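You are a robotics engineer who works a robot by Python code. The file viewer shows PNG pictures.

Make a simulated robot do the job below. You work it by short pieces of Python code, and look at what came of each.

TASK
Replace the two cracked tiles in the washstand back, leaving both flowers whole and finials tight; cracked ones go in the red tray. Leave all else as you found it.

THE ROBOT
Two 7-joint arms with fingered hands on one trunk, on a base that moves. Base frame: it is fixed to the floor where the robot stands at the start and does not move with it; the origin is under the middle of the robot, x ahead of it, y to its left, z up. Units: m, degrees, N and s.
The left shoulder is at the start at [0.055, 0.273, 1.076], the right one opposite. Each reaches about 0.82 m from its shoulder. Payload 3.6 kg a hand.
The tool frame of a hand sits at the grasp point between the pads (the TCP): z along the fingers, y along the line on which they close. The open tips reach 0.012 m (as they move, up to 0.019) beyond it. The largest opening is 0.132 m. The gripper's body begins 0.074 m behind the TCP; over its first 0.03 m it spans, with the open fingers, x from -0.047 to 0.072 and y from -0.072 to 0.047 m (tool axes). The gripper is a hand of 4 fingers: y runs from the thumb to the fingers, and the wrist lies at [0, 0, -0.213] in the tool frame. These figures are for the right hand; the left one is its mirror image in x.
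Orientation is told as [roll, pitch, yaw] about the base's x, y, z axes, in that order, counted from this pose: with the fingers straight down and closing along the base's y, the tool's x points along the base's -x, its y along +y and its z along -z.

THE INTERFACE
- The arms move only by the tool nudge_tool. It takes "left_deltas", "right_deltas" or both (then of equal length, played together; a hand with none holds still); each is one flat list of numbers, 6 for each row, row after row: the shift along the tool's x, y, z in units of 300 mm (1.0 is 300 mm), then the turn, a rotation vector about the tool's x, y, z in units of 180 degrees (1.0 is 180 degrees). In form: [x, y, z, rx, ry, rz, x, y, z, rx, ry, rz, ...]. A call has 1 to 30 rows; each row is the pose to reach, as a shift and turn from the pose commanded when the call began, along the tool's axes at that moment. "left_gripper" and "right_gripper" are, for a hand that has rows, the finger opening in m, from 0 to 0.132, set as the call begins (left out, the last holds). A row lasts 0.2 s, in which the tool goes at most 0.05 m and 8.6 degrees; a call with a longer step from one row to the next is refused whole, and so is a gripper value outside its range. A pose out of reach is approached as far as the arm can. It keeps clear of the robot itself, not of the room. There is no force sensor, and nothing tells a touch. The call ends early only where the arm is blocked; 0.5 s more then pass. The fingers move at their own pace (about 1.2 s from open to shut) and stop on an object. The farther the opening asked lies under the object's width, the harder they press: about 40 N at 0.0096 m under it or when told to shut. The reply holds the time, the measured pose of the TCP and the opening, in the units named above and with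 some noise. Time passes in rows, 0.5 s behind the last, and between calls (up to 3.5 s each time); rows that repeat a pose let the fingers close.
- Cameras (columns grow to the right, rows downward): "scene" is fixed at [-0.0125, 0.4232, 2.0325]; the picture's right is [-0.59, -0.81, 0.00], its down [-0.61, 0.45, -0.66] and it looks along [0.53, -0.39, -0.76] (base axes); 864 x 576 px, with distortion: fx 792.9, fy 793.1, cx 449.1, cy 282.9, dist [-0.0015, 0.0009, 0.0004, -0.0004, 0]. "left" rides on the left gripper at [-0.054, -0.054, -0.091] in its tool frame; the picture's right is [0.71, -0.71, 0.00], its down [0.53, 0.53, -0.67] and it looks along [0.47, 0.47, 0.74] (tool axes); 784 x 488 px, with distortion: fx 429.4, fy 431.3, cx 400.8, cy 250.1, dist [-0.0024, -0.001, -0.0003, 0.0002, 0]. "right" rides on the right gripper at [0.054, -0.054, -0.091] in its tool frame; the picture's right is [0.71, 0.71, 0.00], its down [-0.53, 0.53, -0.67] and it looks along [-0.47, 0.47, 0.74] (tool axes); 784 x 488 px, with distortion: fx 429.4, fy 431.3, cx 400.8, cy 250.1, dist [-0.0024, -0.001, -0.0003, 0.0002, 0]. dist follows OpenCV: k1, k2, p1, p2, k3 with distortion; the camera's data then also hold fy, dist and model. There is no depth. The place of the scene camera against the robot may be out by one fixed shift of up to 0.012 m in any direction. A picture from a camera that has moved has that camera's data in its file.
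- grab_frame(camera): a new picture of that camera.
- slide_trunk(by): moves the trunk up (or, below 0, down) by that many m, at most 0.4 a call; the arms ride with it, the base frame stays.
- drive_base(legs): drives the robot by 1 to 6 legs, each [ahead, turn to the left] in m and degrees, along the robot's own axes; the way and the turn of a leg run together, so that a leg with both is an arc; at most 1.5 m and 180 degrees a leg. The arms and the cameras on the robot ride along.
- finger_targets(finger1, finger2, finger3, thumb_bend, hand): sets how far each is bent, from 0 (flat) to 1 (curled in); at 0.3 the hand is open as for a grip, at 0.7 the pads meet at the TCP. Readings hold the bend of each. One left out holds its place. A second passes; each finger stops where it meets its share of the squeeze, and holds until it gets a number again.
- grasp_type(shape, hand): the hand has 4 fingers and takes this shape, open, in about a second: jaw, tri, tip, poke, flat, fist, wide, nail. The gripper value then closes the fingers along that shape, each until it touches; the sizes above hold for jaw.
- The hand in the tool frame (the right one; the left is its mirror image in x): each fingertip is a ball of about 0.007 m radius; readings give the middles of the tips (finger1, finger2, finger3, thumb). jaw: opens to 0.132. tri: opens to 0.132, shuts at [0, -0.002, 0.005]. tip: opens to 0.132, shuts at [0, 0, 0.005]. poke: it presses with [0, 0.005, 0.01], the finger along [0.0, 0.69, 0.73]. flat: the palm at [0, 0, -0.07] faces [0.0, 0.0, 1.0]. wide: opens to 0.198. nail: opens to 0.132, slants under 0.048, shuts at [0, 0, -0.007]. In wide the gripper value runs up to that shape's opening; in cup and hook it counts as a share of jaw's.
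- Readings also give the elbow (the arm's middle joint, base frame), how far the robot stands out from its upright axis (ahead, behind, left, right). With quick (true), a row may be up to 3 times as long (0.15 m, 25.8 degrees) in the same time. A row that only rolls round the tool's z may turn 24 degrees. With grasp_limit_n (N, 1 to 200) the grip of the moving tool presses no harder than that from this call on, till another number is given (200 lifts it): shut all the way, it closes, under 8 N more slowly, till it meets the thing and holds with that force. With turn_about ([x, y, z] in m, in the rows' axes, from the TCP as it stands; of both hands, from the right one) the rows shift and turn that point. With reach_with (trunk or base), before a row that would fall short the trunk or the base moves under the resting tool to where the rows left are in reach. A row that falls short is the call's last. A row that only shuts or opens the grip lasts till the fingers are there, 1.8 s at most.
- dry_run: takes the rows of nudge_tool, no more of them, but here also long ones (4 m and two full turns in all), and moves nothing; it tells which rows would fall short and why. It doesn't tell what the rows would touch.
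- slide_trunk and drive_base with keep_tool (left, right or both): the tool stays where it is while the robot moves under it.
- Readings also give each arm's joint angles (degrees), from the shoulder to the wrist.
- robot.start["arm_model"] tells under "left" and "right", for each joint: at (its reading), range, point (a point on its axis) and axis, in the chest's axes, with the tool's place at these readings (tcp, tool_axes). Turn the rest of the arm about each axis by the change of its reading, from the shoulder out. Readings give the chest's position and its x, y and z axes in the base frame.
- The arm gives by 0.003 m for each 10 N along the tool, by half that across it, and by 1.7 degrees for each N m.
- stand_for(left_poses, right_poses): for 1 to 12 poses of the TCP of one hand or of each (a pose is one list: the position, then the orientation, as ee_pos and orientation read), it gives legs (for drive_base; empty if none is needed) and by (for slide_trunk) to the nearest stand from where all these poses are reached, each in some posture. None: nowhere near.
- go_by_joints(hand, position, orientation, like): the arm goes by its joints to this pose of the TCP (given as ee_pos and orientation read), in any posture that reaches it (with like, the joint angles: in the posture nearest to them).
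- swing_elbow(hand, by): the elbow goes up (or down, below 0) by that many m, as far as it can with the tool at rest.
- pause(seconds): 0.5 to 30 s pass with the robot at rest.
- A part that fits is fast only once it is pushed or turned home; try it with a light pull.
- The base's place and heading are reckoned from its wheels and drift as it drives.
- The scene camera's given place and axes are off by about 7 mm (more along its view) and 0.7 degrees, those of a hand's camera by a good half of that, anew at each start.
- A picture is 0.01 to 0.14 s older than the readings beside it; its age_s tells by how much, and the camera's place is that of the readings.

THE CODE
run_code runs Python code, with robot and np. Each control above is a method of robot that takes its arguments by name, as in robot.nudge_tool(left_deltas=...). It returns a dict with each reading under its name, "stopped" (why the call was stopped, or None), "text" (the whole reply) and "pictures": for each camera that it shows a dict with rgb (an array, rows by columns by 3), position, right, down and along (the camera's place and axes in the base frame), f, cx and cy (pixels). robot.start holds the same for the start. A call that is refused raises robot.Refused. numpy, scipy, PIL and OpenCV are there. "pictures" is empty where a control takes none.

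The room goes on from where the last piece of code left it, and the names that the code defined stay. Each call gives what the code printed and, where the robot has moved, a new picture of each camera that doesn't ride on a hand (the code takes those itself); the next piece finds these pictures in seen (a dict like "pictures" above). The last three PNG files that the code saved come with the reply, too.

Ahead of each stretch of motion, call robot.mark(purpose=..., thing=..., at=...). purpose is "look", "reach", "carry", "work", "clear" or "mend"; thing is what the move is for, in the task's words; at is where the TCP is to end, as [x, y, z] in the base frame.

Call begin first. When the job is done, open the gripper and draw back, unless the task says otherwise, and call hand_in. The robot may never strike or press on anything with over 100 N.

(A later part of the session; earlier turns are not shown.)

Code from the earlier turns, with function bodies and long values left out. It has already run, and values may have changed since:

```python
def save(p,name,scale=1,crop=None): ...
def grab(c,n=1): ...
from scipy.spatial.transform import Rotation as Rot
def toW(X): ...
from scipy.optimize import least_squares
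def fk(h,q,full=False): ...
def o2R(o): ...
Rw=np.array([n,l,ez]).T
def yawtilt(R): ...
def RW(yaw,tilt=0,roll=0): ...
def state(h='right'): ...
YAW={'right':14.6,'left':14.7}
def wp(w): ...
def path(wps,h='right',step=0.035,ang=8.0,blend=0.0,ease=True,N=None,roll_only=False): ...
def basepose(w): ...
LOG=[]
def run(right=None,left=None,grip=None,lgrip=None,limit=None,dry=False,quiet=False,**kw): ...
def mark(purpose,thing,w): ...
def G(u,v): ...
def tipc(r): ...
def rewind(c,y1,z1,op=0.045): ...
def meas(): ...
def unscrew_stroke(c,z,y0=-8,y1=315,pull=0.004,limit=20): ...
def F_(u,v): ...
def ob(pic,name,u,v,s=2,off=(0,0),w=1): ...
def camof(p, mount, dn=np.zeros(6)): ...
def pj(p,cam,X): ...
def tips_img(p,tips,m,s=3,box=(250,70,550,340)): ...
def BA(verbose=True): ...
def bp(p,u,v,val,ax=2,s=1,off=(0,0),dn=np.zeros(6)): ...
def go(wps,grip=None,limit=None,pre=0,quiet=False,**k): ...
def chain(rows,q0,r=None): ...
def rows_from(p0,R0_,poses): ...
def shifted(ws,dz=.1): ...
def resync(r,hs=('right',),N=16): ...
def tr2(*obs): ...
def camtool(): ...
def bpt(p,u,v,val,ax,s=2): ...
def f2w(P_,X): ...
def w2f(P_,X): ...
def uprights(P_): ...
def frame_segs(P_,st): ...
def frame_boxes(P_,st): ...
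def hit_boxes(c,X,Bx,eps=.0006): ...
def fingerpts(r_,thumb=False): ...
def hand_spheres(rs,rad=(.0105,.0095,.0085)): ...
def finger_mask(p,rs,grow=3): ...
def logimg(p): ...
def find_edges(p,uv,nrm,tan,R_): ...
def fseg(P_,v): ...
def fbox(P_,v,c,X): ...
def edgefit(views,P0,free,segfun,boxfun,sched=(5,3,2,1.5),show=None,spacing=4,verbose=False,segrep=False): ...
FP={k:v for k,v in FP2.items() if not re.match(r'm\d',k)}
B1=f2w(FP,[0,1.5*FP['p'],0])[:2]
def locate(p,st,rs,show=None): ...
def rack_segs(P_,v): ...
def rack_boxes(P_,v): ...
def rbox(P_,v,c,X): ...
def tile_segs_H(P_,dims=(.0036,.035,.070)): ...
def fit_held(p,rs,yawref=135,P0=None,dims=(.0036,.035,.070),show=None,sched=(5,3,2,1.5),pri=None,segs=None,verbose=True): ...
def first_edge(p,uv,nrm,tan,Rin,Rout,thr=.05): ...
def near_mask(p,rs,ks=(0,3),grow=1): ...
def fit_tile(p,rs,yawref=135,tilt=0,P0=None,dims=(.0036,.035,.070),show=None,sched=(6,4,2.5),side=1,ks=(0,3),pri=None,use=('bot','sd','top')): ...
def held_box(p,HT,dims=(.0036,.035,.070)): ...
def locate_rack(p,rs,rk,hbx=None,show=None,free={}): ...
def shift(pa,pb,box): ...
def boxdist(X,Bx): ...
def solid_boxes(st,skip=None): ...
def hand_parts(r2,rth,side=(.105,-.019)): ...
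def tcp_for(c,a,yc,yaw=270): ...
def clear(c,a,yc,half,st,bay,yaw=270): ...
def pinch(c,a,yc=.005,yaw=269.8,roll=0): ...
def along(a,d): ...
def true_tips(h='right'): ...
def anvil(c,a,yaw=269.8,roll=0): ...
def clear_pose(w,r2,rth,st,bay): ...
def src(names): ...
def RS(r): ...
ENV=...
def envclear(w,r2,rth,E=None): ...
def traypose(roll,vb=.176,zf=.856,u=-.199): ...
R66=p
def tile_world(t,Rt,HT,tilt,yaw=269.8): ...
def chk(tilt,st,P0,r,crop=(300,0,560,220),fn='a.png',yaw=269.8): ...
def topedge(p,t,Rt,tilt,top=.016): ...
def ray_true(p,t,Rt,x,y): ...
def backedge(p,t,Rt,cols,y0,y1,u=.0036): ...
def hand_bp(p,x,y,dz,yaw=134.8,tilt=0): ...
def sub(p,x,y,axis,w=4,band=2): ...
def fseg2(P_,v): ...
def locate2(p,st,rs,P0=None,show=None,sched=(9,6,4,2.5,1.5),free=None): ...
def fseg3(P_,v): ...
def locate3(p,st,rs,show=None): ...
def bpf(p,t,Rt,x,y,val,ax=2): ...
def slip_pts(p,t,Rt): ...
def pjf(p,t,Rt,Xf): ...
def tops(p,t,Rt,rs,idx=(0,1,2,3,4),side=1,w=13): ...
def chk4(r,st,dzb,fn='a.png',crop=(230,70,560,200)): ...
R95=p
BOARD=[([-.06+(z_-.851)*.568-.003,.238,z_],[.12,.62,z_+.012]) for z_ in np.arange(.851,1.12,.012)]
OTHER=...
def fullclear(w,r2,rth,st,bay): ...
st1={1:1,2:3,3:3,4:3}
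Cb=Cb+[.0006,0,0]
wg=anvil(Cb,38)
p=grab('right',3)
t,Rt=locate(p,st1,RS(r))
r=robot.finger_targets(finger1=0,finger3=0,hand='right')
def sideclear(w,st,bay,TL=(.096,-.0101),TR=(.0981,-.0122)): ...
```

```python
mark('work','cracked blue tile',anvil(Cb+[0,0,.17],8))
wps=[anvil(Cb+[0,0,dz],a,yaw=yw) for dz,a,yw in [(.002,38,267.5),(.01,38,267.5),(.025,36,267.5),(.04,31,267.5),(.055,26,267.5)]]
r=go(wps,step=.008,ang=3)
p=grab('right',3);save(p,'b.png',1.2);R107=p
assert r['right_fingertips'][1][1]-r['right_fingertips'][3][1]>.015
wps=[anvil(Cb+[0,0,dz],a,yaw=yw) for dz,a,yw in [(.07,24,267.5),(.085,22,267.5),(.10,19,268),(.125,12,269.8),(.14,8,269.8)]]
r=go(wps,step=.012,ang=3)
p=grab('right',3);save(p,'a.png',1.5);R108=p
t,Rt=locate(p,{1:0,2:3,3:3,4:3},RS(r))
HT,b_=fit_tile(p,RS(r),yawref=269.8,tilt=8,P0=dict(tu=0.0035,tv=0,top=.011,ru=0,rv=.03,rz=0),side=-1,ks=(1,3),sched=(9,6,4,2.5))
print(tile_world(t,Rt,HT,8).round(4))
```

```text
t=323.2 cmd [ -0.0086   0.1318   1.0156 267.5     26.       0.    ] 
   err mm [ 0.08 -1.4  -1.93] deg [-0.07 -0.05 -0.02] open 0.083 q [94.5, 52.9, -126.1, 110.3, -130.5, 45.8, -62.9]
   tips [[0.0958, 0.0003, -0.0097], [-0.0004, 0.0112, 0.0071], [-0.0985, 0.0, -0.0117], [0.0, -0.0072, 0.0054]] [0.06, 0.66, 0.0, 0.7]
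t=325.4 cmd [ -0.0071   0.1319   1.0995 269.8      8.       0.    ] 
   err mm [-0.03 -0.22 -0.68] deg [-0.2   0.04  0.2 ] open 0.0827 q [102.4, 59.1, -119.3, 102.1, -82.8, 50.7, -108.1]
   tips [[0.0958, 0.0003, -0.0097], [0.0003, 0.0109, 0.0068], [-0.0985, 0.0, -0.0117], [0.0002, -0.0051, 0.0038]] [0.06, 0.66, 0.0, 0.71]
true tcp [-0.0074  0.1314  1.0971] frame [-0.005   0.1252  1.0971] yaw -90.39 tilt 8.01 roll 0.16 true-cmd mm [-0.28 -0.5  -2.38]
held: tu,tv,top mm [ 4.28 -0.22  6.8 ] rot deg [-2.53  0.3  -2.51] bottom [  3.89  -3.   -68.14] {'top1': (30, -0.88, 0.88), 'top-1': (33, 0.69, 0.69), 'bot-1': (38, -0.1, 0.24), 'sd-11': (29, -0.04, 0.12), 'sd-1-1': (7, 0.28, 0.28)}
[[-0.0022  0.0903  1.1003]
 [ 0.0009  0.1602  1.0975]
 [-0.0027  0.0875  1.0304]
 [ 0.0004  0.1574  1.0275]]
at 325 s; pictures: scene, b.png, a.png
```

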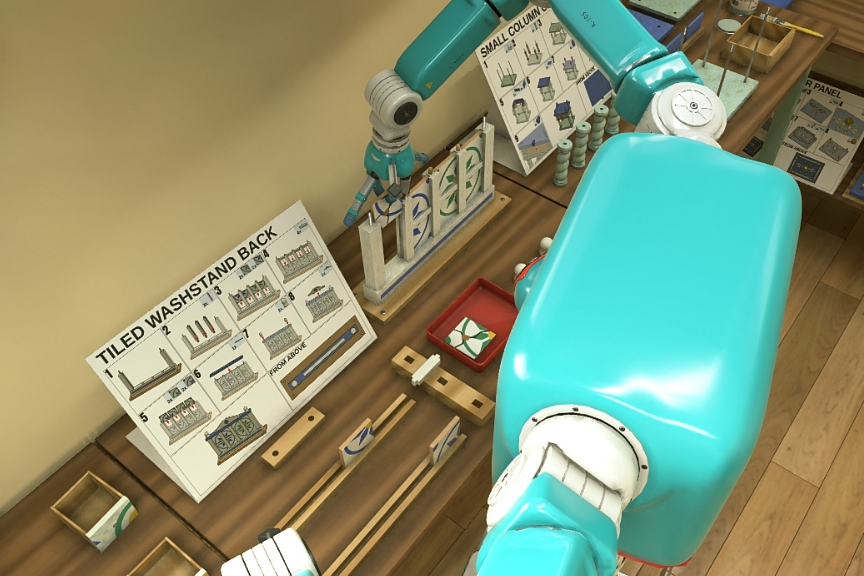

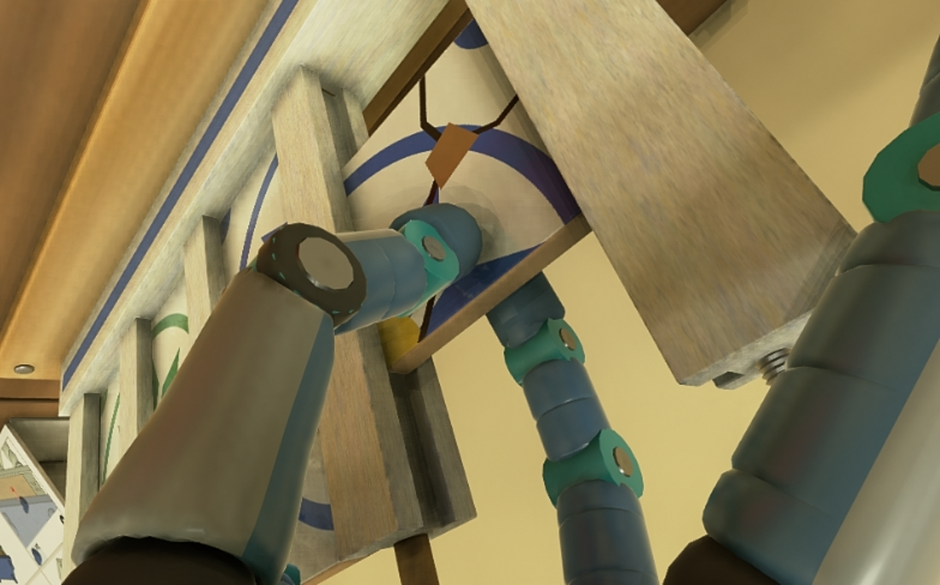

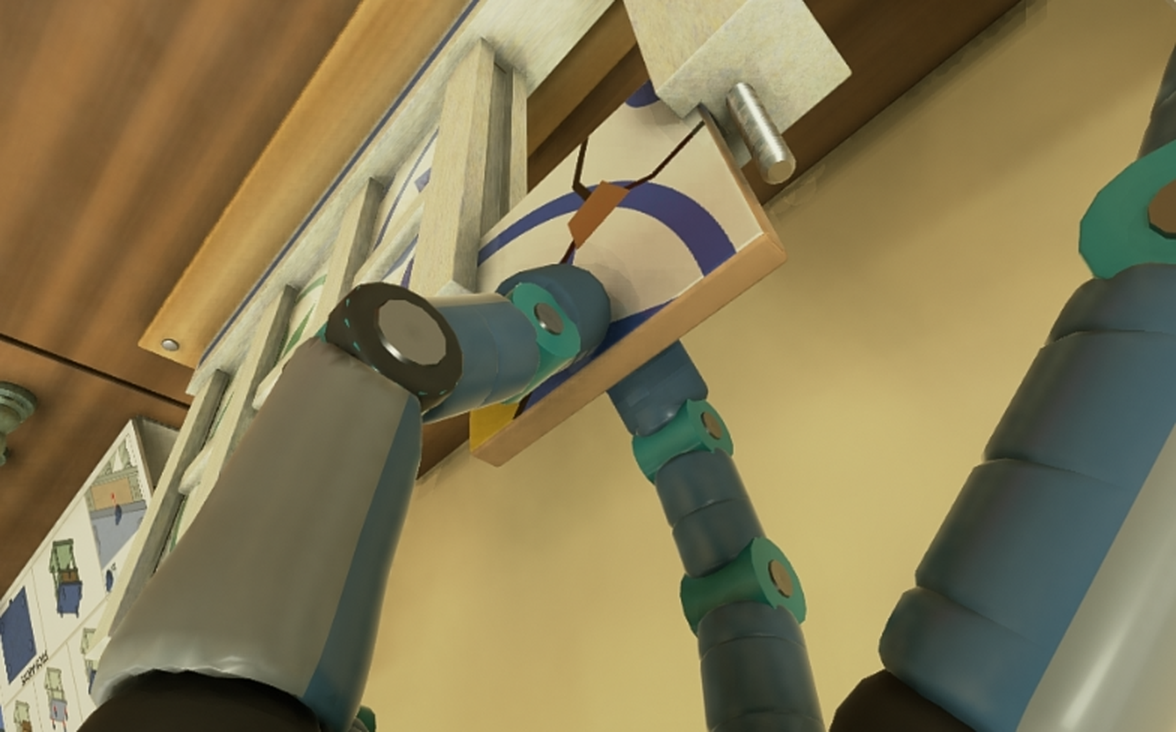

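```python
for z_ in (.861,.863):
    Q=np.array([bp(R95,*q_,z_,s=2.2) for q_ in ((762,430),(922,427),(920,548),(775,548))]);print(Q.round(4),[round(np.linalg.norm(Q[i]-Q[(i+1)%4]),4) for i in range(4)])
    Q=np.array([bp(R66,*q_,z_,s=1.2) for q_ in ((404,112),(541,7),(628,168),(486,251))]);print(Q.round(4),[round(np.linalg.norm(Q[i]-Q[(i+1)%4]),4) for i in range(4)])
print([bp(R66,*q_,.879,s=1.2).round(4) for q_ in ((560,432),(760,355),(400,40),(720,150),(420,290))])
save(R66,'a.png',2,(250,0,700,400))
```

```text
[[-0.1658  0.182   0.861 ]
 [-0.1648  0.1126  0.861 ]
 [-0.2347  0.112   0.861 ]
 [-0.2342  0.1819  0.861 ]] [np.float64(0.0693), np.float64(0.07), np.float64(0.0699), np.float64(0.0684)]
[[-0.2335  0.1811  0.861 ]
 [-0.1647  0.1818  0.861 ]
 [-0.164   0.1129  0.861 ]
 [-0.2323  0.1121  0.861 ]] [np.float64(0.0688), np.float64(0.0688), np.float64(0.0682), np.float64(0.069)]
[[-0.1645  0.1816  0.863 ]
 [-0.1634  0.1127  0.863 ]
 [-0.233   0.1121  0.863 ]
 [-0.2324  0.1816  0.863 ]] [np.float64(0.0689), np.float64(0.0696), np.float64(0.0695), np.float64(0.068)]
[[-0.2328  0.1805  0.863 ]
 [-0.1647  0.1812  0.863 ]
 [-0.1639  0.113   0.863 ]
 [-0.2315  0.1121  0.863 ]] [np.float64(0.0681), np.float64(0.0682), np.float64(0.0676), np.float64(0.0684)]
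[array([-0.2372,  0.0295,  0.879 ]), array([-0.1529,  0.0301,  0.879 ]), array([-0.214 ,  0.1979,  0.879 ]), array([-0.1347,  0.1032,  0.879 ]), array([-0.2609,  0.1119,  0.879 ])]
at 325 s; pictures: a.png
```

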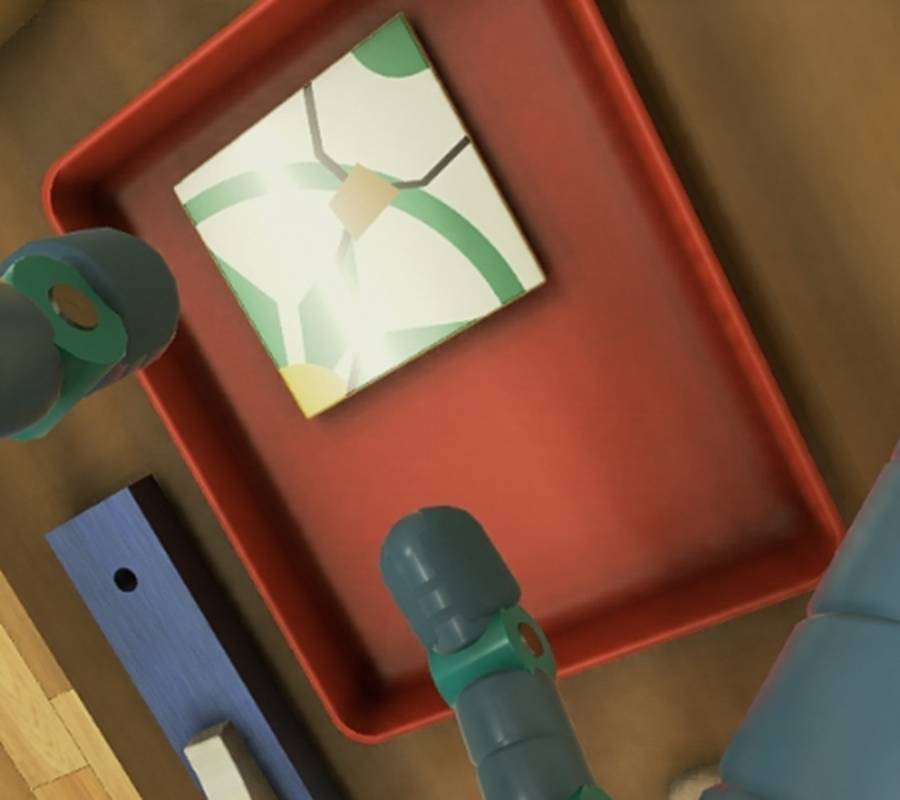

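```python
Rh=RW(269.8,8);_,T=tile_segs_H(dict(HT,ru=0,rz=0),(.0036,.035,.070))
tile_tool=np.array([Rh.T@T(a_*.0036,b__*.035,HT['top']-c_*.07) for a_ in(-1,1) for b__ in(-1,1) for c_ in(0,1)])
ENV[0]=([-.263,.028,.85],[-.135,.033,.879])
for ro in (32,36,40,44):
    w=traypose(ro,vb=.1105);print(ro,w.round(4),[envclear(w,r2_,.006)['back'] for r2_ in(.011,.02,.028)],envclear(w,.011,.006)['palm_cyl'])
```

```text
32 [ -0.199    0.0668   0.9132 180.       0.      32.    ] [19.9, 14.3, 10.1] 58.1
36 [ -0.199    0.0633   0.9104 180.       0.      36.    ] [14.7, 9.3, 4.9] 48.9
40 [ -0.199    0.06     0.9073 180.       0.      40.    ] [9.6, 4.0, -0.2] 39.8
44 [ -0.199    0.0569   0.904  180.       0.      44.    ] [4.3, -1.4, -5.4] 30.8
at 325 s; pictures: none, as the robot has not moved
```

```python
s=state();wT=traypose(38,vb=.1105,zf=.857)
wps=[(s[0],s[1],1.156,269.8,8,0),(-.09,.115,1.15,250,5,4),(-.175,.075,1.07,205,0,20),wT+[0,0,.045,0,0,0]]
rows=path(wps,blend=[.006,.04,.04],step=.022)
run(rows,dry=True);print(chain(rows,LOG[-1]['right_joint angles']).round(0)[::3])
print(min([min(envclear(w,.011,.006,BOARD).values()) for w in rows]),min([min(clear_pose(w,.011,.006,st1,1).values()) for w in rows]))
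mark('carry','cracked blue tile',wT)
r=run(rows)
p=grab('right',3);save(p,'a.png',1.5);R109=p
HT,b_=fit_tile(p,RS(r),yawref=269.8,tilt=8,P0=HT,side=-1,ks=(1,3),sched=(9,6,4,2.5))
```

```text
19 every row is in reach
[[ 103.   59. -119.  102.  -82.   52. -109.    0.]
 [ 109.   65. -118.  108.  -78.   56. -105.    0.]
 [ 110.   72. -121.  121.  -82.   51.  -83.    0.]
 [ 106.   80. -125.  130.  -89.   41.  -60.    0.]
 [  96.   86. -129.  133.  -97.   28.  -43.    0.]
 [  82.   84. -131.  127.  -96.   10.  -40.    0.]
 [  48.   84. -102.  118.  -61.   10.  -74.    0.]]
76.8 35.7
t=329.6 cmd [ -0.199    0.0616   0.9549 180.       0.      38.    ] 
   err mm [ 1.16 -0.19 -0.38] deg [0.29 0.09 0.09] open 0.0827 q [49.1, 85.2, -102.6, 119.3, -61.4, 10.3, -74.6]
   tips [[0.0958, 0.0003, -0.0097], [0.0003, 0.0109, 0.0068], [-0.0985, 0.0, -0.0117], [0.0002, -0.0051, 0.0038]] [0.06, 0.66, 0.0, 0.71]
held: tu,tv,top mm [ 4.65 -0.36  6.28] rot deg [-3.02  0.54 -0.89] bottom [  4.02  -3.71 -68.63] {'top1': (30, -1.22, 1.22), 'top-1': (33, 0.82, 0.82), 'bot-1': (37, -0.07, 0.1), 'sd-11': (40, 0.03, 0.11), 'sd-1-1': (7, 0.4, 0.4)}
at 330 s; pictures: scene, a.png
```

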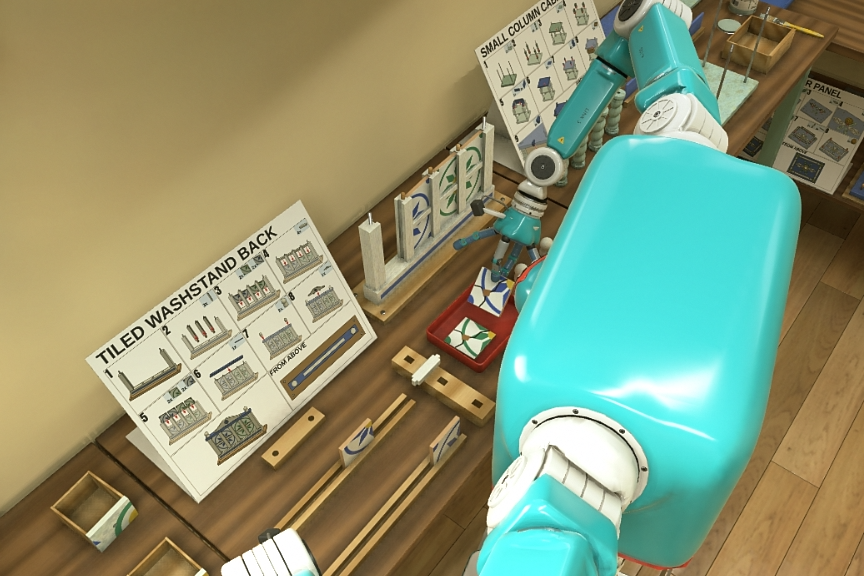

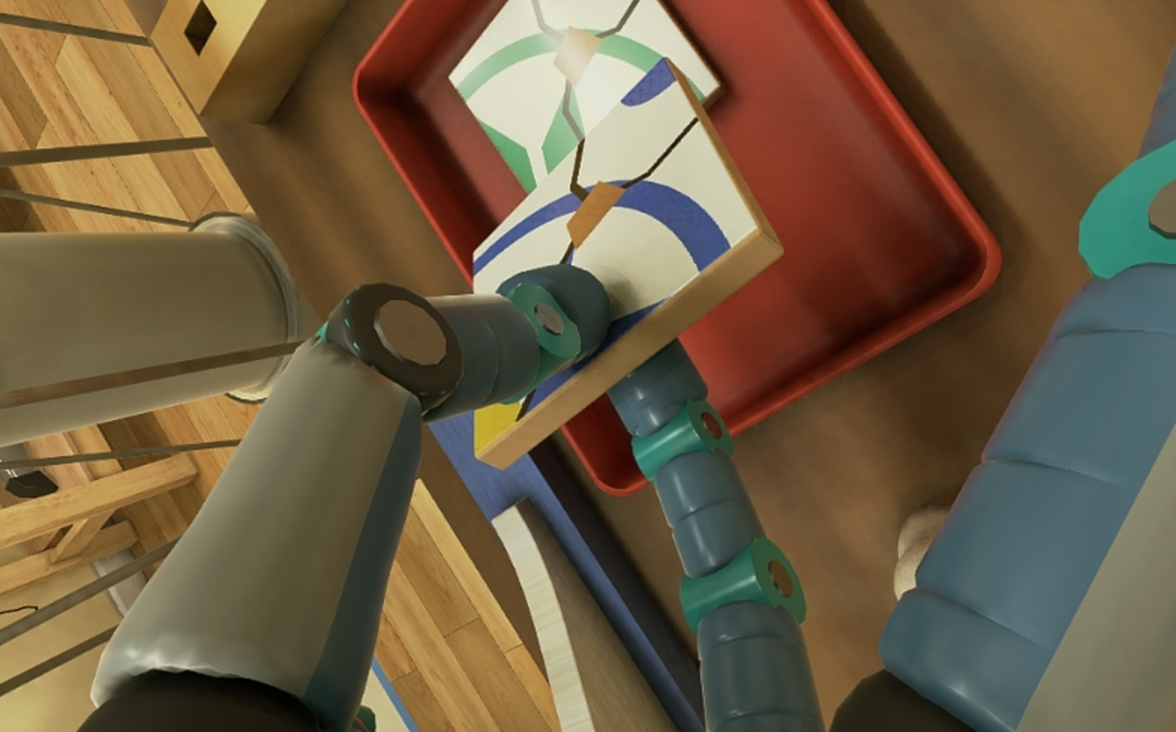

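```python
Rh=RW(269.8,8);_,T=tile_segs_H(HT,(.0036,.035,.070))
tile_tool=np.array([Rh.T@T(a_*.0036,b__*.035,HT['top']-c_*.07) for a_ in(-1,1) for b__ in(-1,1) for c_ in(0,1)])
e_=tile_tool[3]-tile_tool[1]
sol=least_squares(lambda x:(RW(x[0],x[1],38)@e_)[1:],[180,0]).x;print(sol)
X=tile_tool@RW(sol[0],sol[1],38).T
wT=wp((-.199-X[:,0].mean(),.1108-X[:,1].max(),.8572-X[:,2].min(),sol[0],sol[1],38));print(wT.round(4),(X+wT[:3]).round(4),envclear(wT,.022,.02))
r=go([wT+[0,-.001,.012,0,0,0],wT],step=.014)
p=grab('right',2);save(p,'a.png',1.2);R110=p
mark('clear','cracked blue tile',wT+[0,-.01,.06,0,0,0])
r=robot.finger_targets(finger2=0.625,thumb_bend=.58,hand='right');LOG.append(r);print(r['right_fingertips'],r['right_bend'])
p=grab('right',2);save(p,'b.png',1.2);R111=p
```

```text
[179.1753   3.3593]
[ -0.199    0.0617   0.9104 179.1753   3.3593  38.    ] [[-0.234   0.06    0.9106]
 [-0.234   0.1108  0.8624]
 [-0.164   0.06    0.9106]
 [-0.164   0.1108  0.8624]
 [-0.234   0.055   0.9053]
 [-0.234   0.1059  0.8572]
 [-0.164   0.055   0.9053]
 [-0.164   0.1058  0.8572]] {'back': 7.1, 'thumb': 54.5, 'side': 13.7, 'sidetip': 14.4, 'palm_cyl': 45.7, 'palm_box': 45.8, 'cam': 96.6}
t=331.0 cmd [ -0.199    0.0617   0.9104 179.1753   3.3593  38.    ] 
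   err mm [-0.82 -0.98 -1.39] deg [ 0.11  0.18 -0.18] open 0.0827 q [42.4, 79.5, -101.4, 113.8, -63.0, 3.8, -76.8]
   tips [[0.0958, 0.0003, -0.0097], [0.0003, 0.0109, 0.0068], [-0.0985, 0.0, -0.0117], [0.0002, -0.0051, 0.0038]] [0.06, 0.66, 0.0, 0.71]
[[0.0958, 0.0003, -0.0097], [-0.0005, 0.018, 0.0074], [-0.0985, 0.0, -0.0117], [-0.0004, -0.0272, 0.0047]] [0.06, 0.62, 0.0, 0.58]
at 332 s; pictures: scene, a.png, b.png
```

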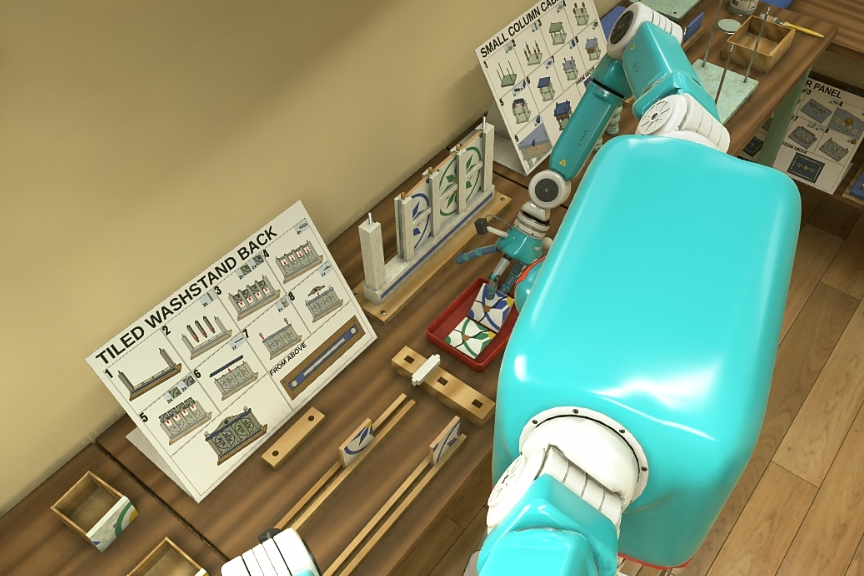

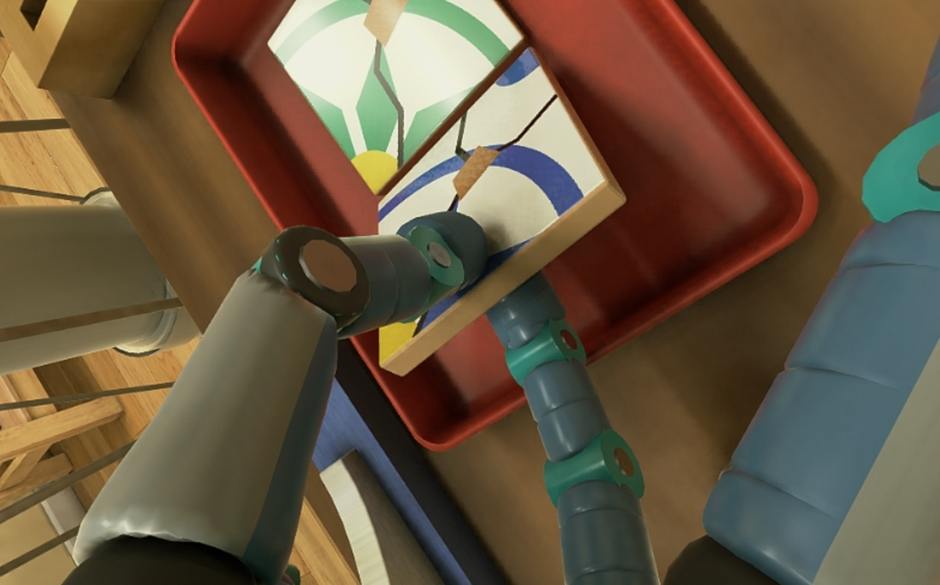

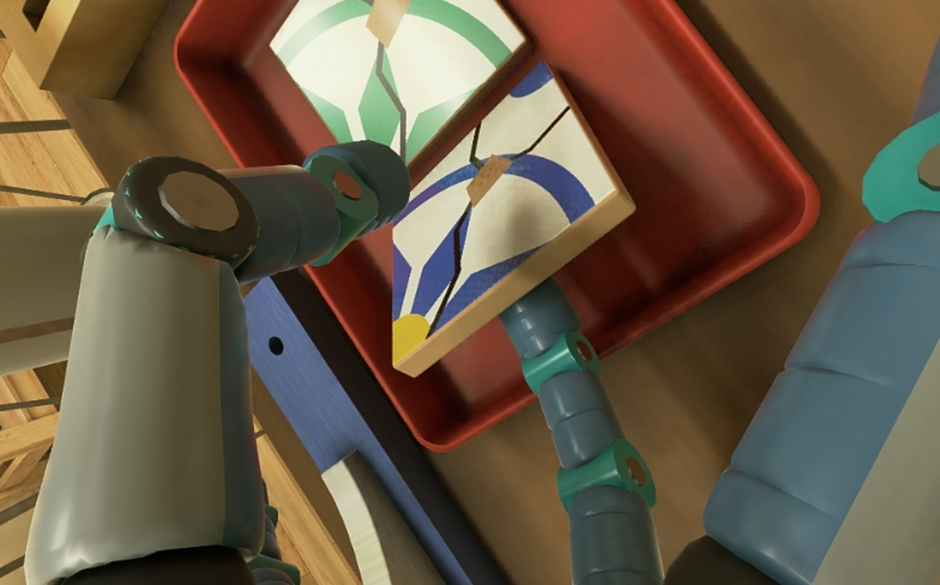

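```python
for z_ in (.858,.86,.862): print(z_,bp(R111,544,61,z_,s=1.2).round(4),bp(R111,394,222,z_,s=1.2).round(4),bp(R111,527,40,.861,s=1.2).round(4))
print([bp(R111,*q_,.879,s=1.2).round(4) for q_ in ((720,275),(724,285),(500,415),(503,424))])
print([bp(R111,*q_,.855,s=1.2).round(4) for q_ in ((680,255),(470,385))])
save(R111,'a.png',2.5,(300,0,700,400))
```

```text
0.858 [-0.1649  0.1057  0.858 ] [-0.2359  0.1026  0.858 ] [-0.1649  0.1126  0.861 ]
0.86 [-0.1647  0.1049  0.86  ] [-0.2348  0.1019  0.86  ] [-0.1649  0.1126  0.861 ]
0.862 [-0.1646  0.1042  0.862 ] [-0.2337  0.1011  0.862 ] [-0.1649  0.1126  0.861 ]
[array([-0.161 ,  0.0296,  0.879 ]), array([-0.1617,  0.0272,  0.879 ]), array([-0.2325,  0.0297,  0.879 ]), array([-0.2335,  0.027 ,  0.879 ])]
[array([-0.1678,  0.0375,  0.855 ]), array([-0.2501,  0.0413,  0.855 ])]
at 332 s; pictures: a.png
```

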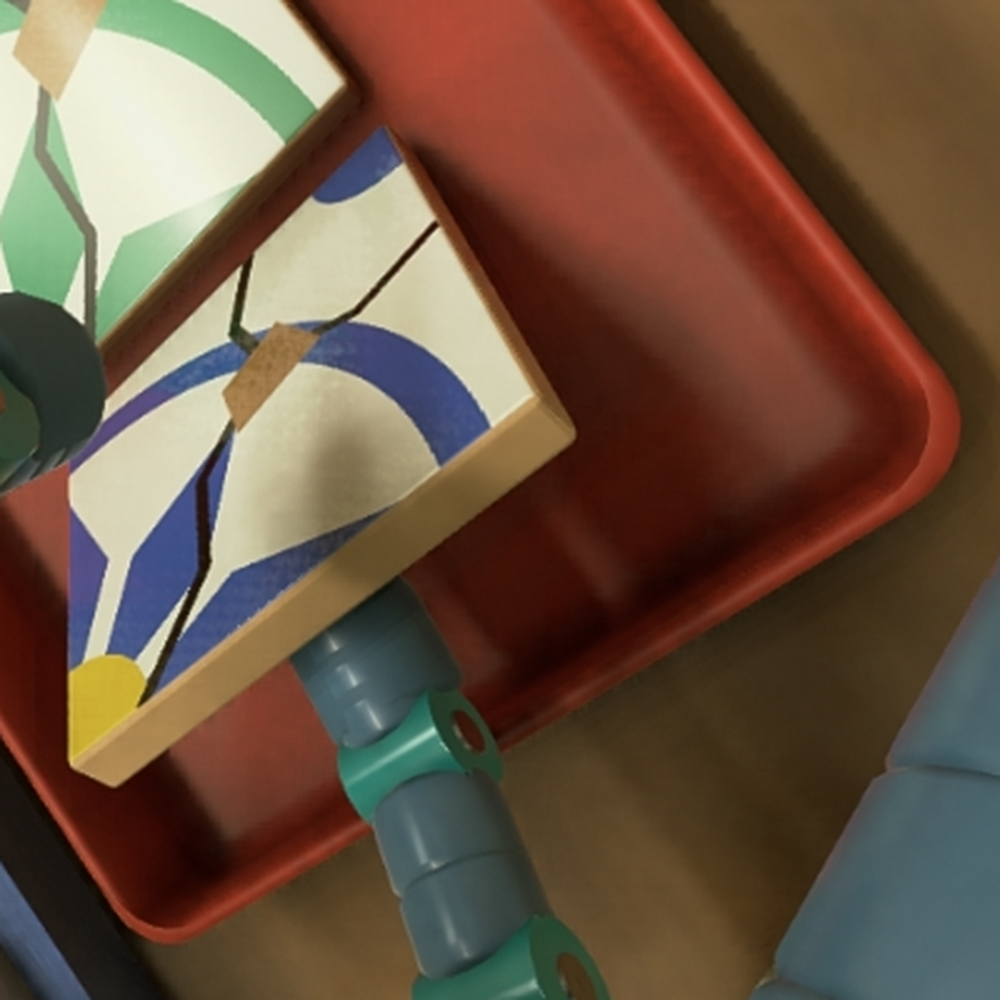

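```python
mark('work','cracked blue tile',state()+[0,.011,-.005,0,0,0])
w=state()+[0,.011,-.005,0,0,0];print(envclear(w,.018,.027))
r=run(path([w],step=.005))
p=grab('right',2);save(p,'a.png',2.5,(300,0,700,400));R112=p
```

```text
{'back': 7.7, 'thumb': 55.6, 'side': 20.2, 'sidetip': 23.6, 'palm_cyl': 43.8, 'palm_box': 43.8, 'cam': 96.6}
t=333.4 cmd [ -0.199    0.0727   0.9054 179.1753   3.3593  38.    ] 
   err mm [-1.32 -0.41 -1.35] deg [0.19 0.14 0.01] open 0.0867 q [47.7, 76.7, -108.0, 113.4, -63.3, 0.3, -74.4]
   tips [[0.0958, 0.0003, -0.0097], [0.0001, 0.0166, 0.0088], [-0.0985, 0.0, -0.0117], [-0.0004, -0.0272, 0.0047]] [0.06, 0.63, 0.0, 0.58]
at 333 s; pictures: scene, a.png
```

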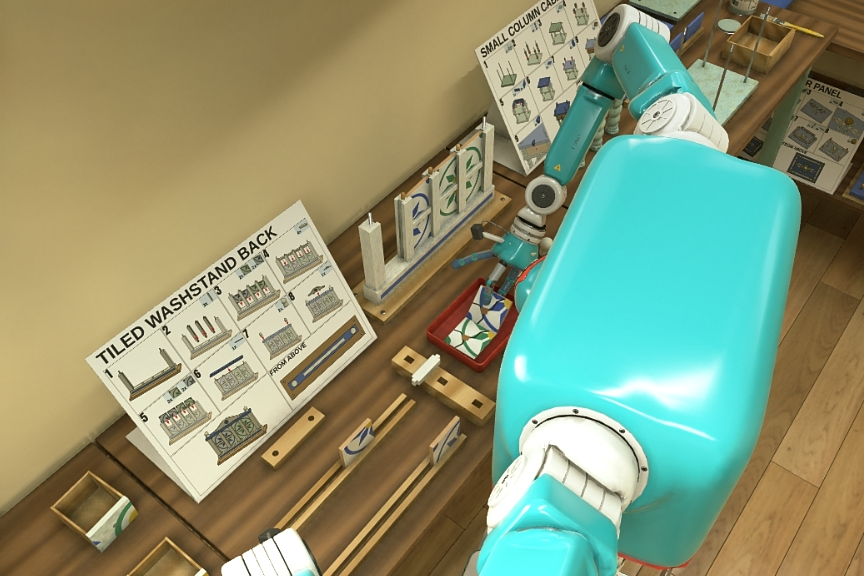

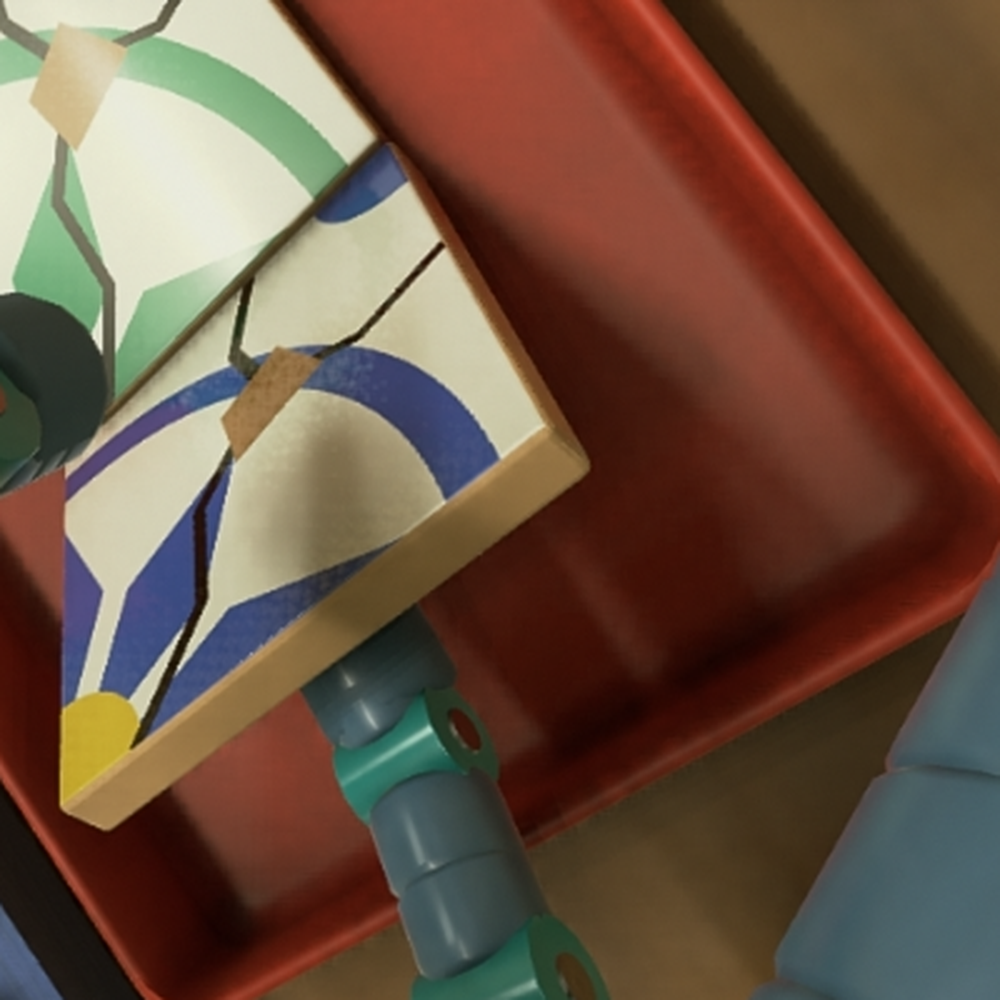

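```python
s=state()
mark('clear','cracked blue tile',s+[0,-.02,.05,0,0,0])
r=go([s+[0,-.017,.014,0,0,0],s+[0,-.02,.05,5,-1,-6]],blend=.008,step=.02)
p=grab('right',2);save(p,'b.png',1.2);R113=p
BS=np.array([-.1964,.4468,.9227])
wG=wp((BS[0]-.0038,BS[1]+.0018,.9160,269.8,6,0));wA=wG+[0,0,.045,0,0,0]
rows=path([(-.2,.24,1.02,225,4,12),wA+[0,-.02,.02,-3,0,0],wA],blend=[.08,.02],step=.033);run(rows+[wG],dry=True);print(chain(rows,LOG[-1]['right_joint angles']).round(0)[::3])
print([min(envclear(w,.018,.027,BOARD+OTHER).values()) for w in rows],min([min(clear_pose(w,.011,.006,st1,1).values()) for w in rows]))
```

```text
t=335.0 cmd [ -0.199    0.0527   0.9554 184.1753   2.3593  32.    ] 
   err mm [-0.99 -0.08 -1.58] deg [ 0.07 -0.08 -0.17] open 0.0868 q [80.0, 76.8, -141.7, 122.4, -60.1, -6.3, -73.0]
   tips [[0.0958, 0.0003, -0.0097], [0.0007, 0.019, 0.0066], [-0.0985, 0.0, -0.0117], [-0.0002, -0.0274, 0.0049]] [0.06, 0.62, 0.0, 0.57]
15 right hand would fall short: row 9, 10, 11, 12, 13, 14, 15 (row 9: the arm would meet the robot's body; short by 0.022 m and 5.0 degrees; another posture of the arm reaches the last pose; with reach_with the robot looks for a place from which the rows are in reach)
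right fingertips at the last pose, as now bent (base frame): [[0.565, 0.256, 0.926], [0.611, 0.17, 0.912], [0.618, 0.07, 0.928], [0.566, 0.157, 0.908]]
[[  85.   71. -147.  124.  -49.  -11.  -82.    0.]
 [ 101.   47. -147.  131.    3.  -23. -125.    0.]
 [ 118.   17. -146.  123.   19.  -16. -127.    0.]
 [ 129.   -9. -147.  103.   18.    4. -123.    0.]
 [ 122.  -22. -147.   75.  -10.   25. -108.    0.]]
[61.0, 72.6, 84.3, 96.0, 101.3, 98.7, 101.1, 100.7, 97.2, 78.8, 60.2, 49.9, 34.3, 27.6] 76.1
at 335 s; pictures: scene, b.png
```

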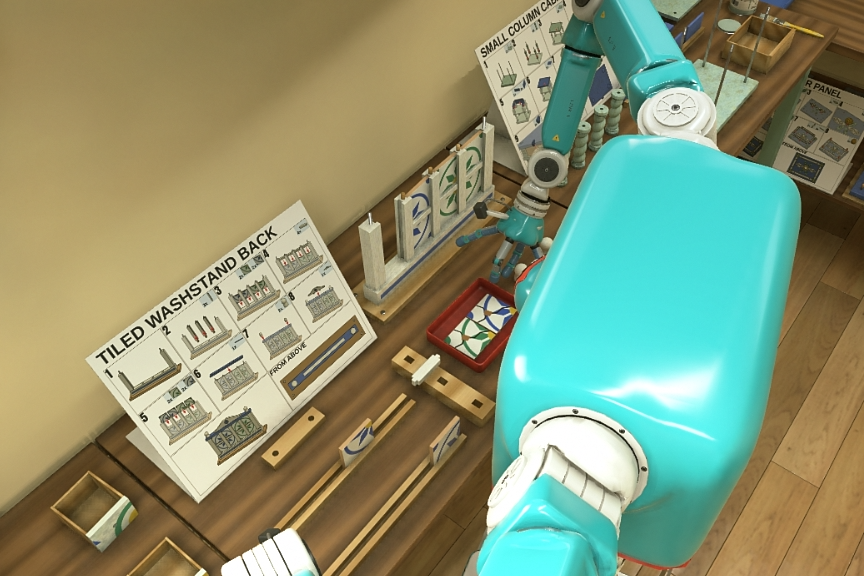

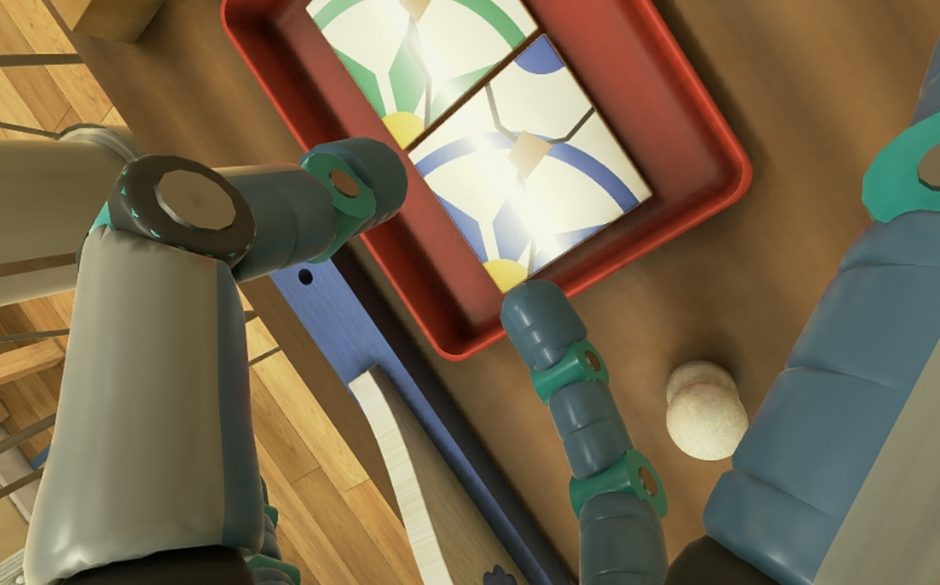

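```python
r=LOG[-1];c_=np.array(r['chest position']);Rc=np.array(r['chest axes']).T
qa=np.array(r['right_joint angles'])
def q2w(q):
    P_,R_,pts,_=fk('right',q,True);y,ln=yawtilt(Rw.T@Rc@R_);return np.r_[toW(c_+Rc@P_),y%360,-ln[1],ln[0]],toW(c_+Rc@pts[3])
for tgt in (wA+[0,0,.02,0,0,0],wp((-.2,.26,1.03,230,4,8))):
    qb=chain([tgt],[72,10,-92,100,-112,76,-55])[0][:7];print(qb.round(0))
    for f_ in np.linspace(0,1,11):
        w,el=q2w(qa+(qb-qa)*f_);print(w.round(3),el.round(2),min(envclear(w,.018,.027,BOARD+OTHER).values()),min(clear_pose(w,.018,.027,st1,1).values()))
```

```text
[  78.    4.  -89.   76. -108.   75.  -74.]
[ -0.201   0.052   0.958 184.331   2.26   31.86 ] [-0.21 -0.19  1.4 ] 57.5 80.1
[ -0.195   0.086   0.947 198.3    -4.722  29.934] [-0.19 -0.16  1.39] 47.4 73.2
[ -0.188   0.12    0.938 211.44   -9.845  26.131] [-0.17 -0.12  1.37] 38.7 73.4
[ -0.181   0.156   0.93  223.546 -12.724  21.323] [-0.15 -0.09  1.36] 32.0 83.1
[ -0.174   0.195   0.926 234.437 -13.371  16.335] [-0.14 -0.05  1.35] 28.3 73.2
[ -0.169   0.236   0.925 243.972 -12.096  11.797] [-0.13 -0.01  1.33] 24.8 84.2
[ -0.166   0.28    0.928 252.053  -9.384   8.064] [-0.13  0.03  1.32] 25.6 106.2
[ -0.167   0.325   0.935 258.637  -5.767   5.222] [-0.14  0.07  1.31] 41.8 129.6
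[ -0.173   0.37    0.947 263.734  -1.741   3.133] [-0.15  0.11  1.3 ] 33.9 162.5
[ -0.184   0.412   0.963 267.411   2.286   1.511] [-0.16  0.14  1.29] 26.4 192.2
[ -0.2     0.449   0.981 269.799   6.003   0.006] [-0.18  0.18  1.28] 47.2 231.3
[  68.   44.  -84.  124. -117.   74.  -29.]
[ -0.201   0.052   0.958 184.331   2.26   31.86 ] [-0.21 -0.19  1.4 ] 57.5 80.1
[ -0.22    0.086   0.962 191.959  -6.049  32.5  ] [-0.2  -0.17  1.39] 61.3 95.3
[ -0.237   0.113   0.966 199.636 -13.125  30.714] [-0.19 -0.16  1.38] 65.5 116.1
[ -0.251   0.133   0.97  207.086 -18.256  27.113] [-0.18 -0.15  1.37] 69.4 132.5
[ -0.26    0.15    0.973 214.006 -21.     22.495] [-0.17 -0.13  1.36] 73.3 147.6
[ -0.262   0.165   0.977 220.092 -21.235  17.701] [-0.16 -0.12  1.35] 77.5 152.5
[ -0.258   0.181   0.981 225.07  -19.141  13.459] [-0.16 -0.1   1.34] 82.8 148.0
[ -0.249   0.198   0.987 228.708 -15.101  10.268] [-0.15 -0.09  1.33] 89.2 146.7
[ -0.236   0.217   0.997 230.827  -9.594   8.354] [-0.15 -0.07  1.32] 89.5 147.1
[ -0.219   0.238   1.011 231.292  -3.091   7.68 ] [-0.15 -0.06  1.31] 101.3 147.1
[ -0.2     0.26    1.03  229.999   4.001   8.002] [-0.14 -0.04  1.3 ] 121.9 149.2
at 335 s; pictures: none, as the robot has not moved
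```

```python
tgt=wA+[0,0,.06,0,0,0]
qb=chain([tgt],[72,10,-88,100,-108,76,-55])[0][:7];print(qb.round(0))
print(min(min(envclear(q2w(qa+(qb-qa)*f_)[0],.018,.027,BOARD+OTHER).values()) for f_ in np.linspace(0,1,21)))
def R2o(R):
    o=Rot.from_matrix(R@o2R([0,0,0]).T).as_euler('xyz',degrees=True);assert np.allclose(o2R(o),R,atol=1e-6);return [float(x) for x in o]
P_,R_=basepose(tgt)
mark('reach','blue spare tile',wG)
r=robot.go_by_joints(hand='right',position=[float(x) for x in P_],orientation=R2o(R_),like=[float(x) for x in qb]);LOG.append(r)
print(r['text'][:300]);YAW['right']=269.8;resync(r);print(r['right_joint angles'],r['right_fingertips'])
```

```text
[  81.    6.  -86.   81. -106.   78.  -73.]
36.3
time_s: 337.9
left_ee_pos: [0.2753, 0.3975, 1.1485]
left_orientation: [0.0, 0.1, 30.8]
left_opening: 0.1318
left_shape: jaw
left_bend: [0.3, 0.3, 0.3, 0.3]
left_fingertips: [[-0.0731, 0.0003, 0.0053], [0.0, 0.0728, 0.0046], [0.0734, -0.0007, 0.0048], [0.0, -0.0727, 0.0051]]
left_joint angles: [23.0,
right [ -0.2003   0.4487   1.0211 269.7921   5.9881  -0.0023]
[81.7, 5.8, -86.8, 80.9, -105.4, 77.9, -71.9] [[0.0958, 0.0003, -0.0097], [0.0007, 0.019, 0.0066], [-0.0985, 0.0, -0.0117], [-0.0002, -0.0274, 0.0049]]
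at 338 s; pictures: scene
```

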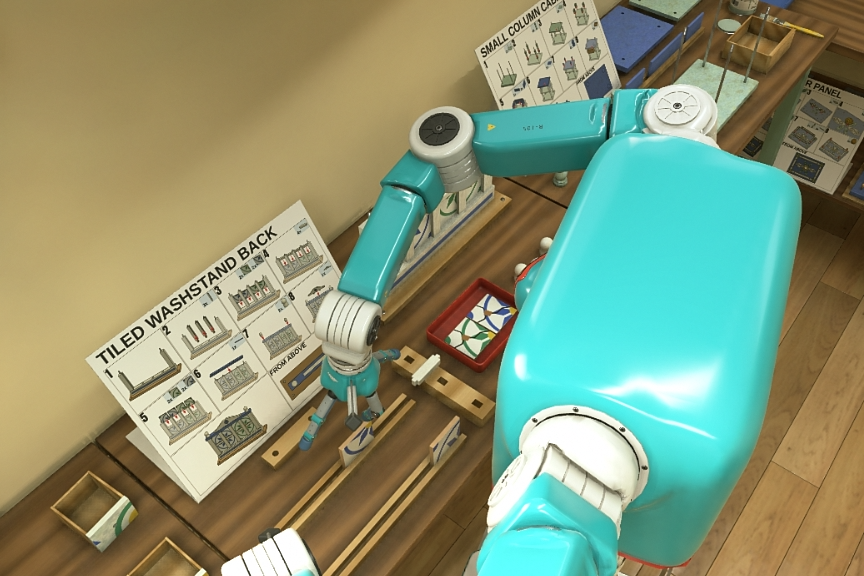

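```python
r=go([wA+[0,0,-.005,0,0,0]],step=.025)
p=grab('right',3);save(p,'a.png',1.5);R114=p
t,Rt,P_=locate_rack(p,RS(r),dict(g=0,b=1),hbx=([-.312,.32,.86],[-.30,.398,.925]),free={'vb':.003,'db':.002},show=None)
```

```text
t=339.1 cmd [ -0.2002   0.4486   0.956  269.8      6.      -0.    ] 
   err mm [ 2.02  1.09 -1.82] deg [0.   0.01 0.27] open 0.0868 q [76.1, 1.6, -91.9, 72.5, -109.1, 71.9, -74.6]
   tips [[0.0958, 0.0003, -0.0097], [0.0007, 0.019, 0.0066], [-0.0985, 0.0, -0.0117], [-0.0002, -0.0274, 0.0049]] [0.06, 0.62, 0.0, 0.57]
{'vb': '0.4462(0.3)', 'db': '0.0001(0.1)'}
  dn [-2.   -1.73  0.26] [ 0.01  0.01 -0.03] 216 med|e| 0.58
true tcp [-0.2002  0.448   0.9544] yaw -90.23 tilt 6.01 roll 0.27 true-cmd mm [ 0.01 -0.64 -1.56]
at 339 s; pictures: scene, a.png
```

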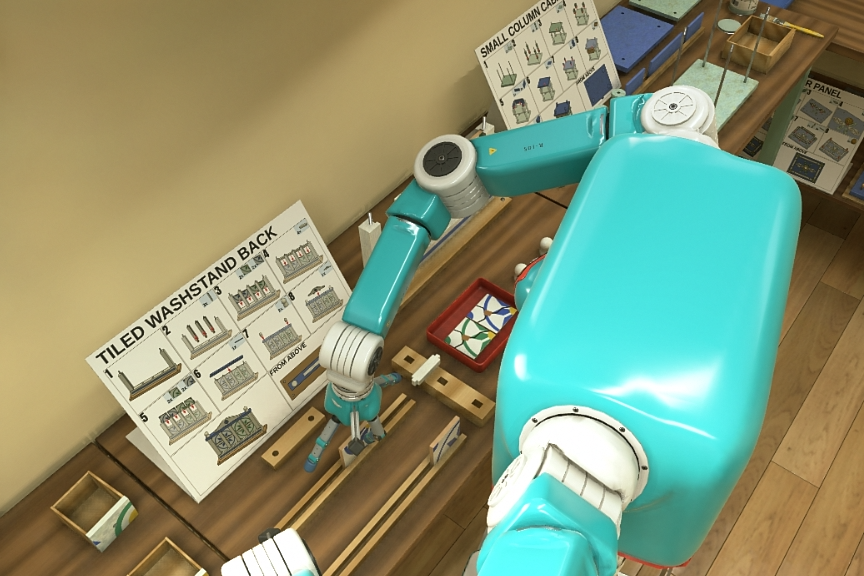

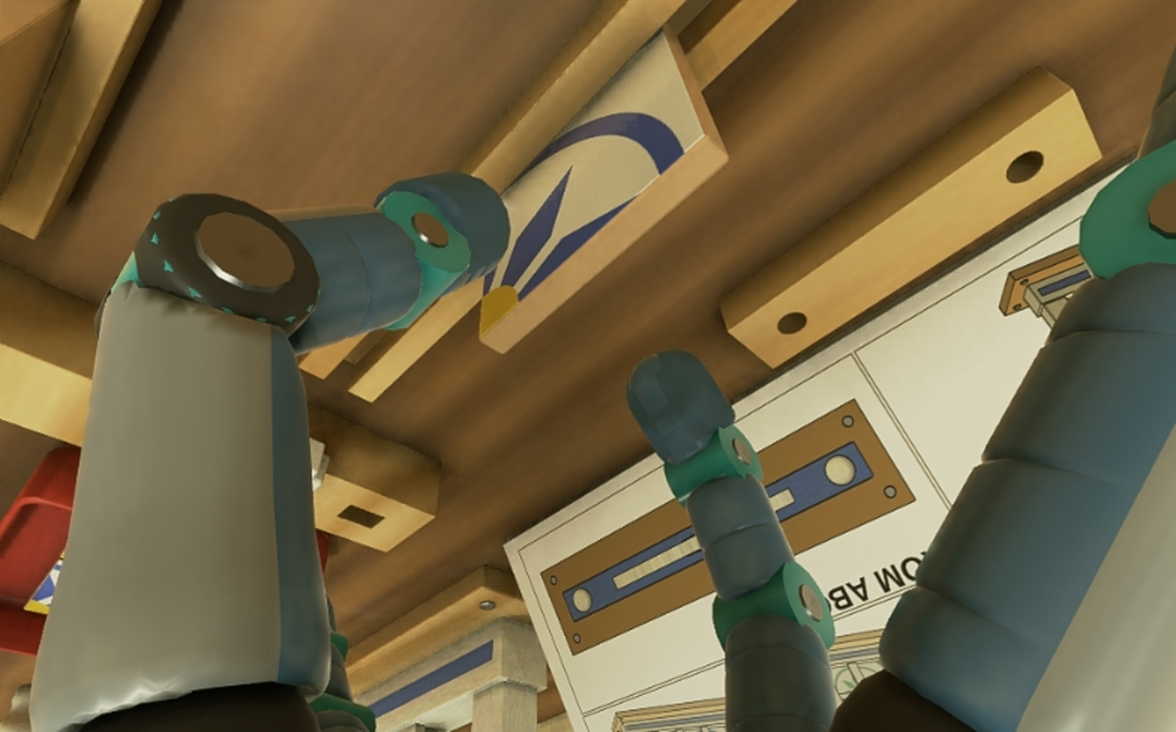

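```python
wG=wp((-.1997,.4470,.9160,269.8,6,0))
r=go([wG+[0,0,.012,0,0,0],wG],step=.016,quiet=True)
r=robot.finger_targets(finger2=0.70,thumb_bend=.715,hand='right');LOG.append(r);print(r['right_fingertips'],r['right_bend'])
gap=r['right_fingertips'][1][1]-r['right_fingertips'][3][1]
p=grab('right',3);save(p,'b.png',1.2);R115=p
assert .014<gap<.0195
s=state()
wI=wp((B1[0]-.003,B1[1]+.0008,1.134,269.8,5,0))
wps=[s+[0,0,.04,0,0,0],(-.17,.33,1.07,269.8,6,0),(-.075,.15,1.168,269.8,5,0),wI+[0,0,.024,0,0,0],wI]
rows=path(wps,blend=[.015,.06,.04,.012],step=.028)
print(min(min(envclear(w,.011,.006,BOARD).values()) for w in rows),min(min(clear_pose(w,.011,.006,st1,1).values()) for w in rows))
mark('carry','blue spare tile',anvil(Cb,38))
r=go(wps,blend=[.015,.06,.04,.012],step=.028)
st1={1:0,2:3,3:3,4:3}
R116,HT1,X=chk(5,st1,dict(tu=0.002,tv=0,top=.012,ru=0,rv=-.02,rz=0),r,crop=(280,0,560,240))
```

```text
[[0.0958, 0.0003, -0.0097], [0.0, 0.0112, 0.0071], [-0.0985, 0.0, -0.0117], [-0.0003, -0.0061, 0.0059]] [0.06, 0.66, 0.0, 0.7]
86.1 51.3
t=345.9 cmd [ -0.0054   0.1317   1.134  269.8      5.       0.    ] 
   err mm [-2.18 -0.75 -1.32] deg [ 0.13  0.   -0.04] open 0.0828 q [79.8, 64.1, -80.9, 100.6, -90.9, 77.3, -111.9]
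   tips [[0.0958, 0.0003, -0.0097], [0.0, 0.0112, 0.0071], [-0.0985, 0.0, -0.0117], [0.0002, -0.0048, 0.0049]] [0.06, 0.66, 0.0, 0.7]
true tcp [-0.0079  0.1305  1.1318] frame [-0.0055  0.1242  1.1318] yaw -90.09 tilt 5.06 roll -0.02 true-cmd mm [-2.5  -1.18 -2.15]
held: tu,tv,top mm [ 0.48  1.71 16.19] rot deg [-1.27 -0.69 -0.24] bottom [  1.13   0.52 -58.79] {'top1': (30, -0.17, 0.31), 'top-1': (30, 0.82, 0.86), 'bot-1': (36, -0.03, 0.06), 'sd-11': (40, -0.01, 0.13), 'sd-1-1': (7, 0.42, 1.03)}
[[-0.0052  0.0913  1.1438]
 [-0.0052  0.1613  1.1422]
 [-0.0043  0.0897  1.0738]
 [-0.0043  0.1597  1.0723]] bottom centre [-0.0043  0.1247  1.0731]
at 346 s; pictures: scene, b.png, a.png
```

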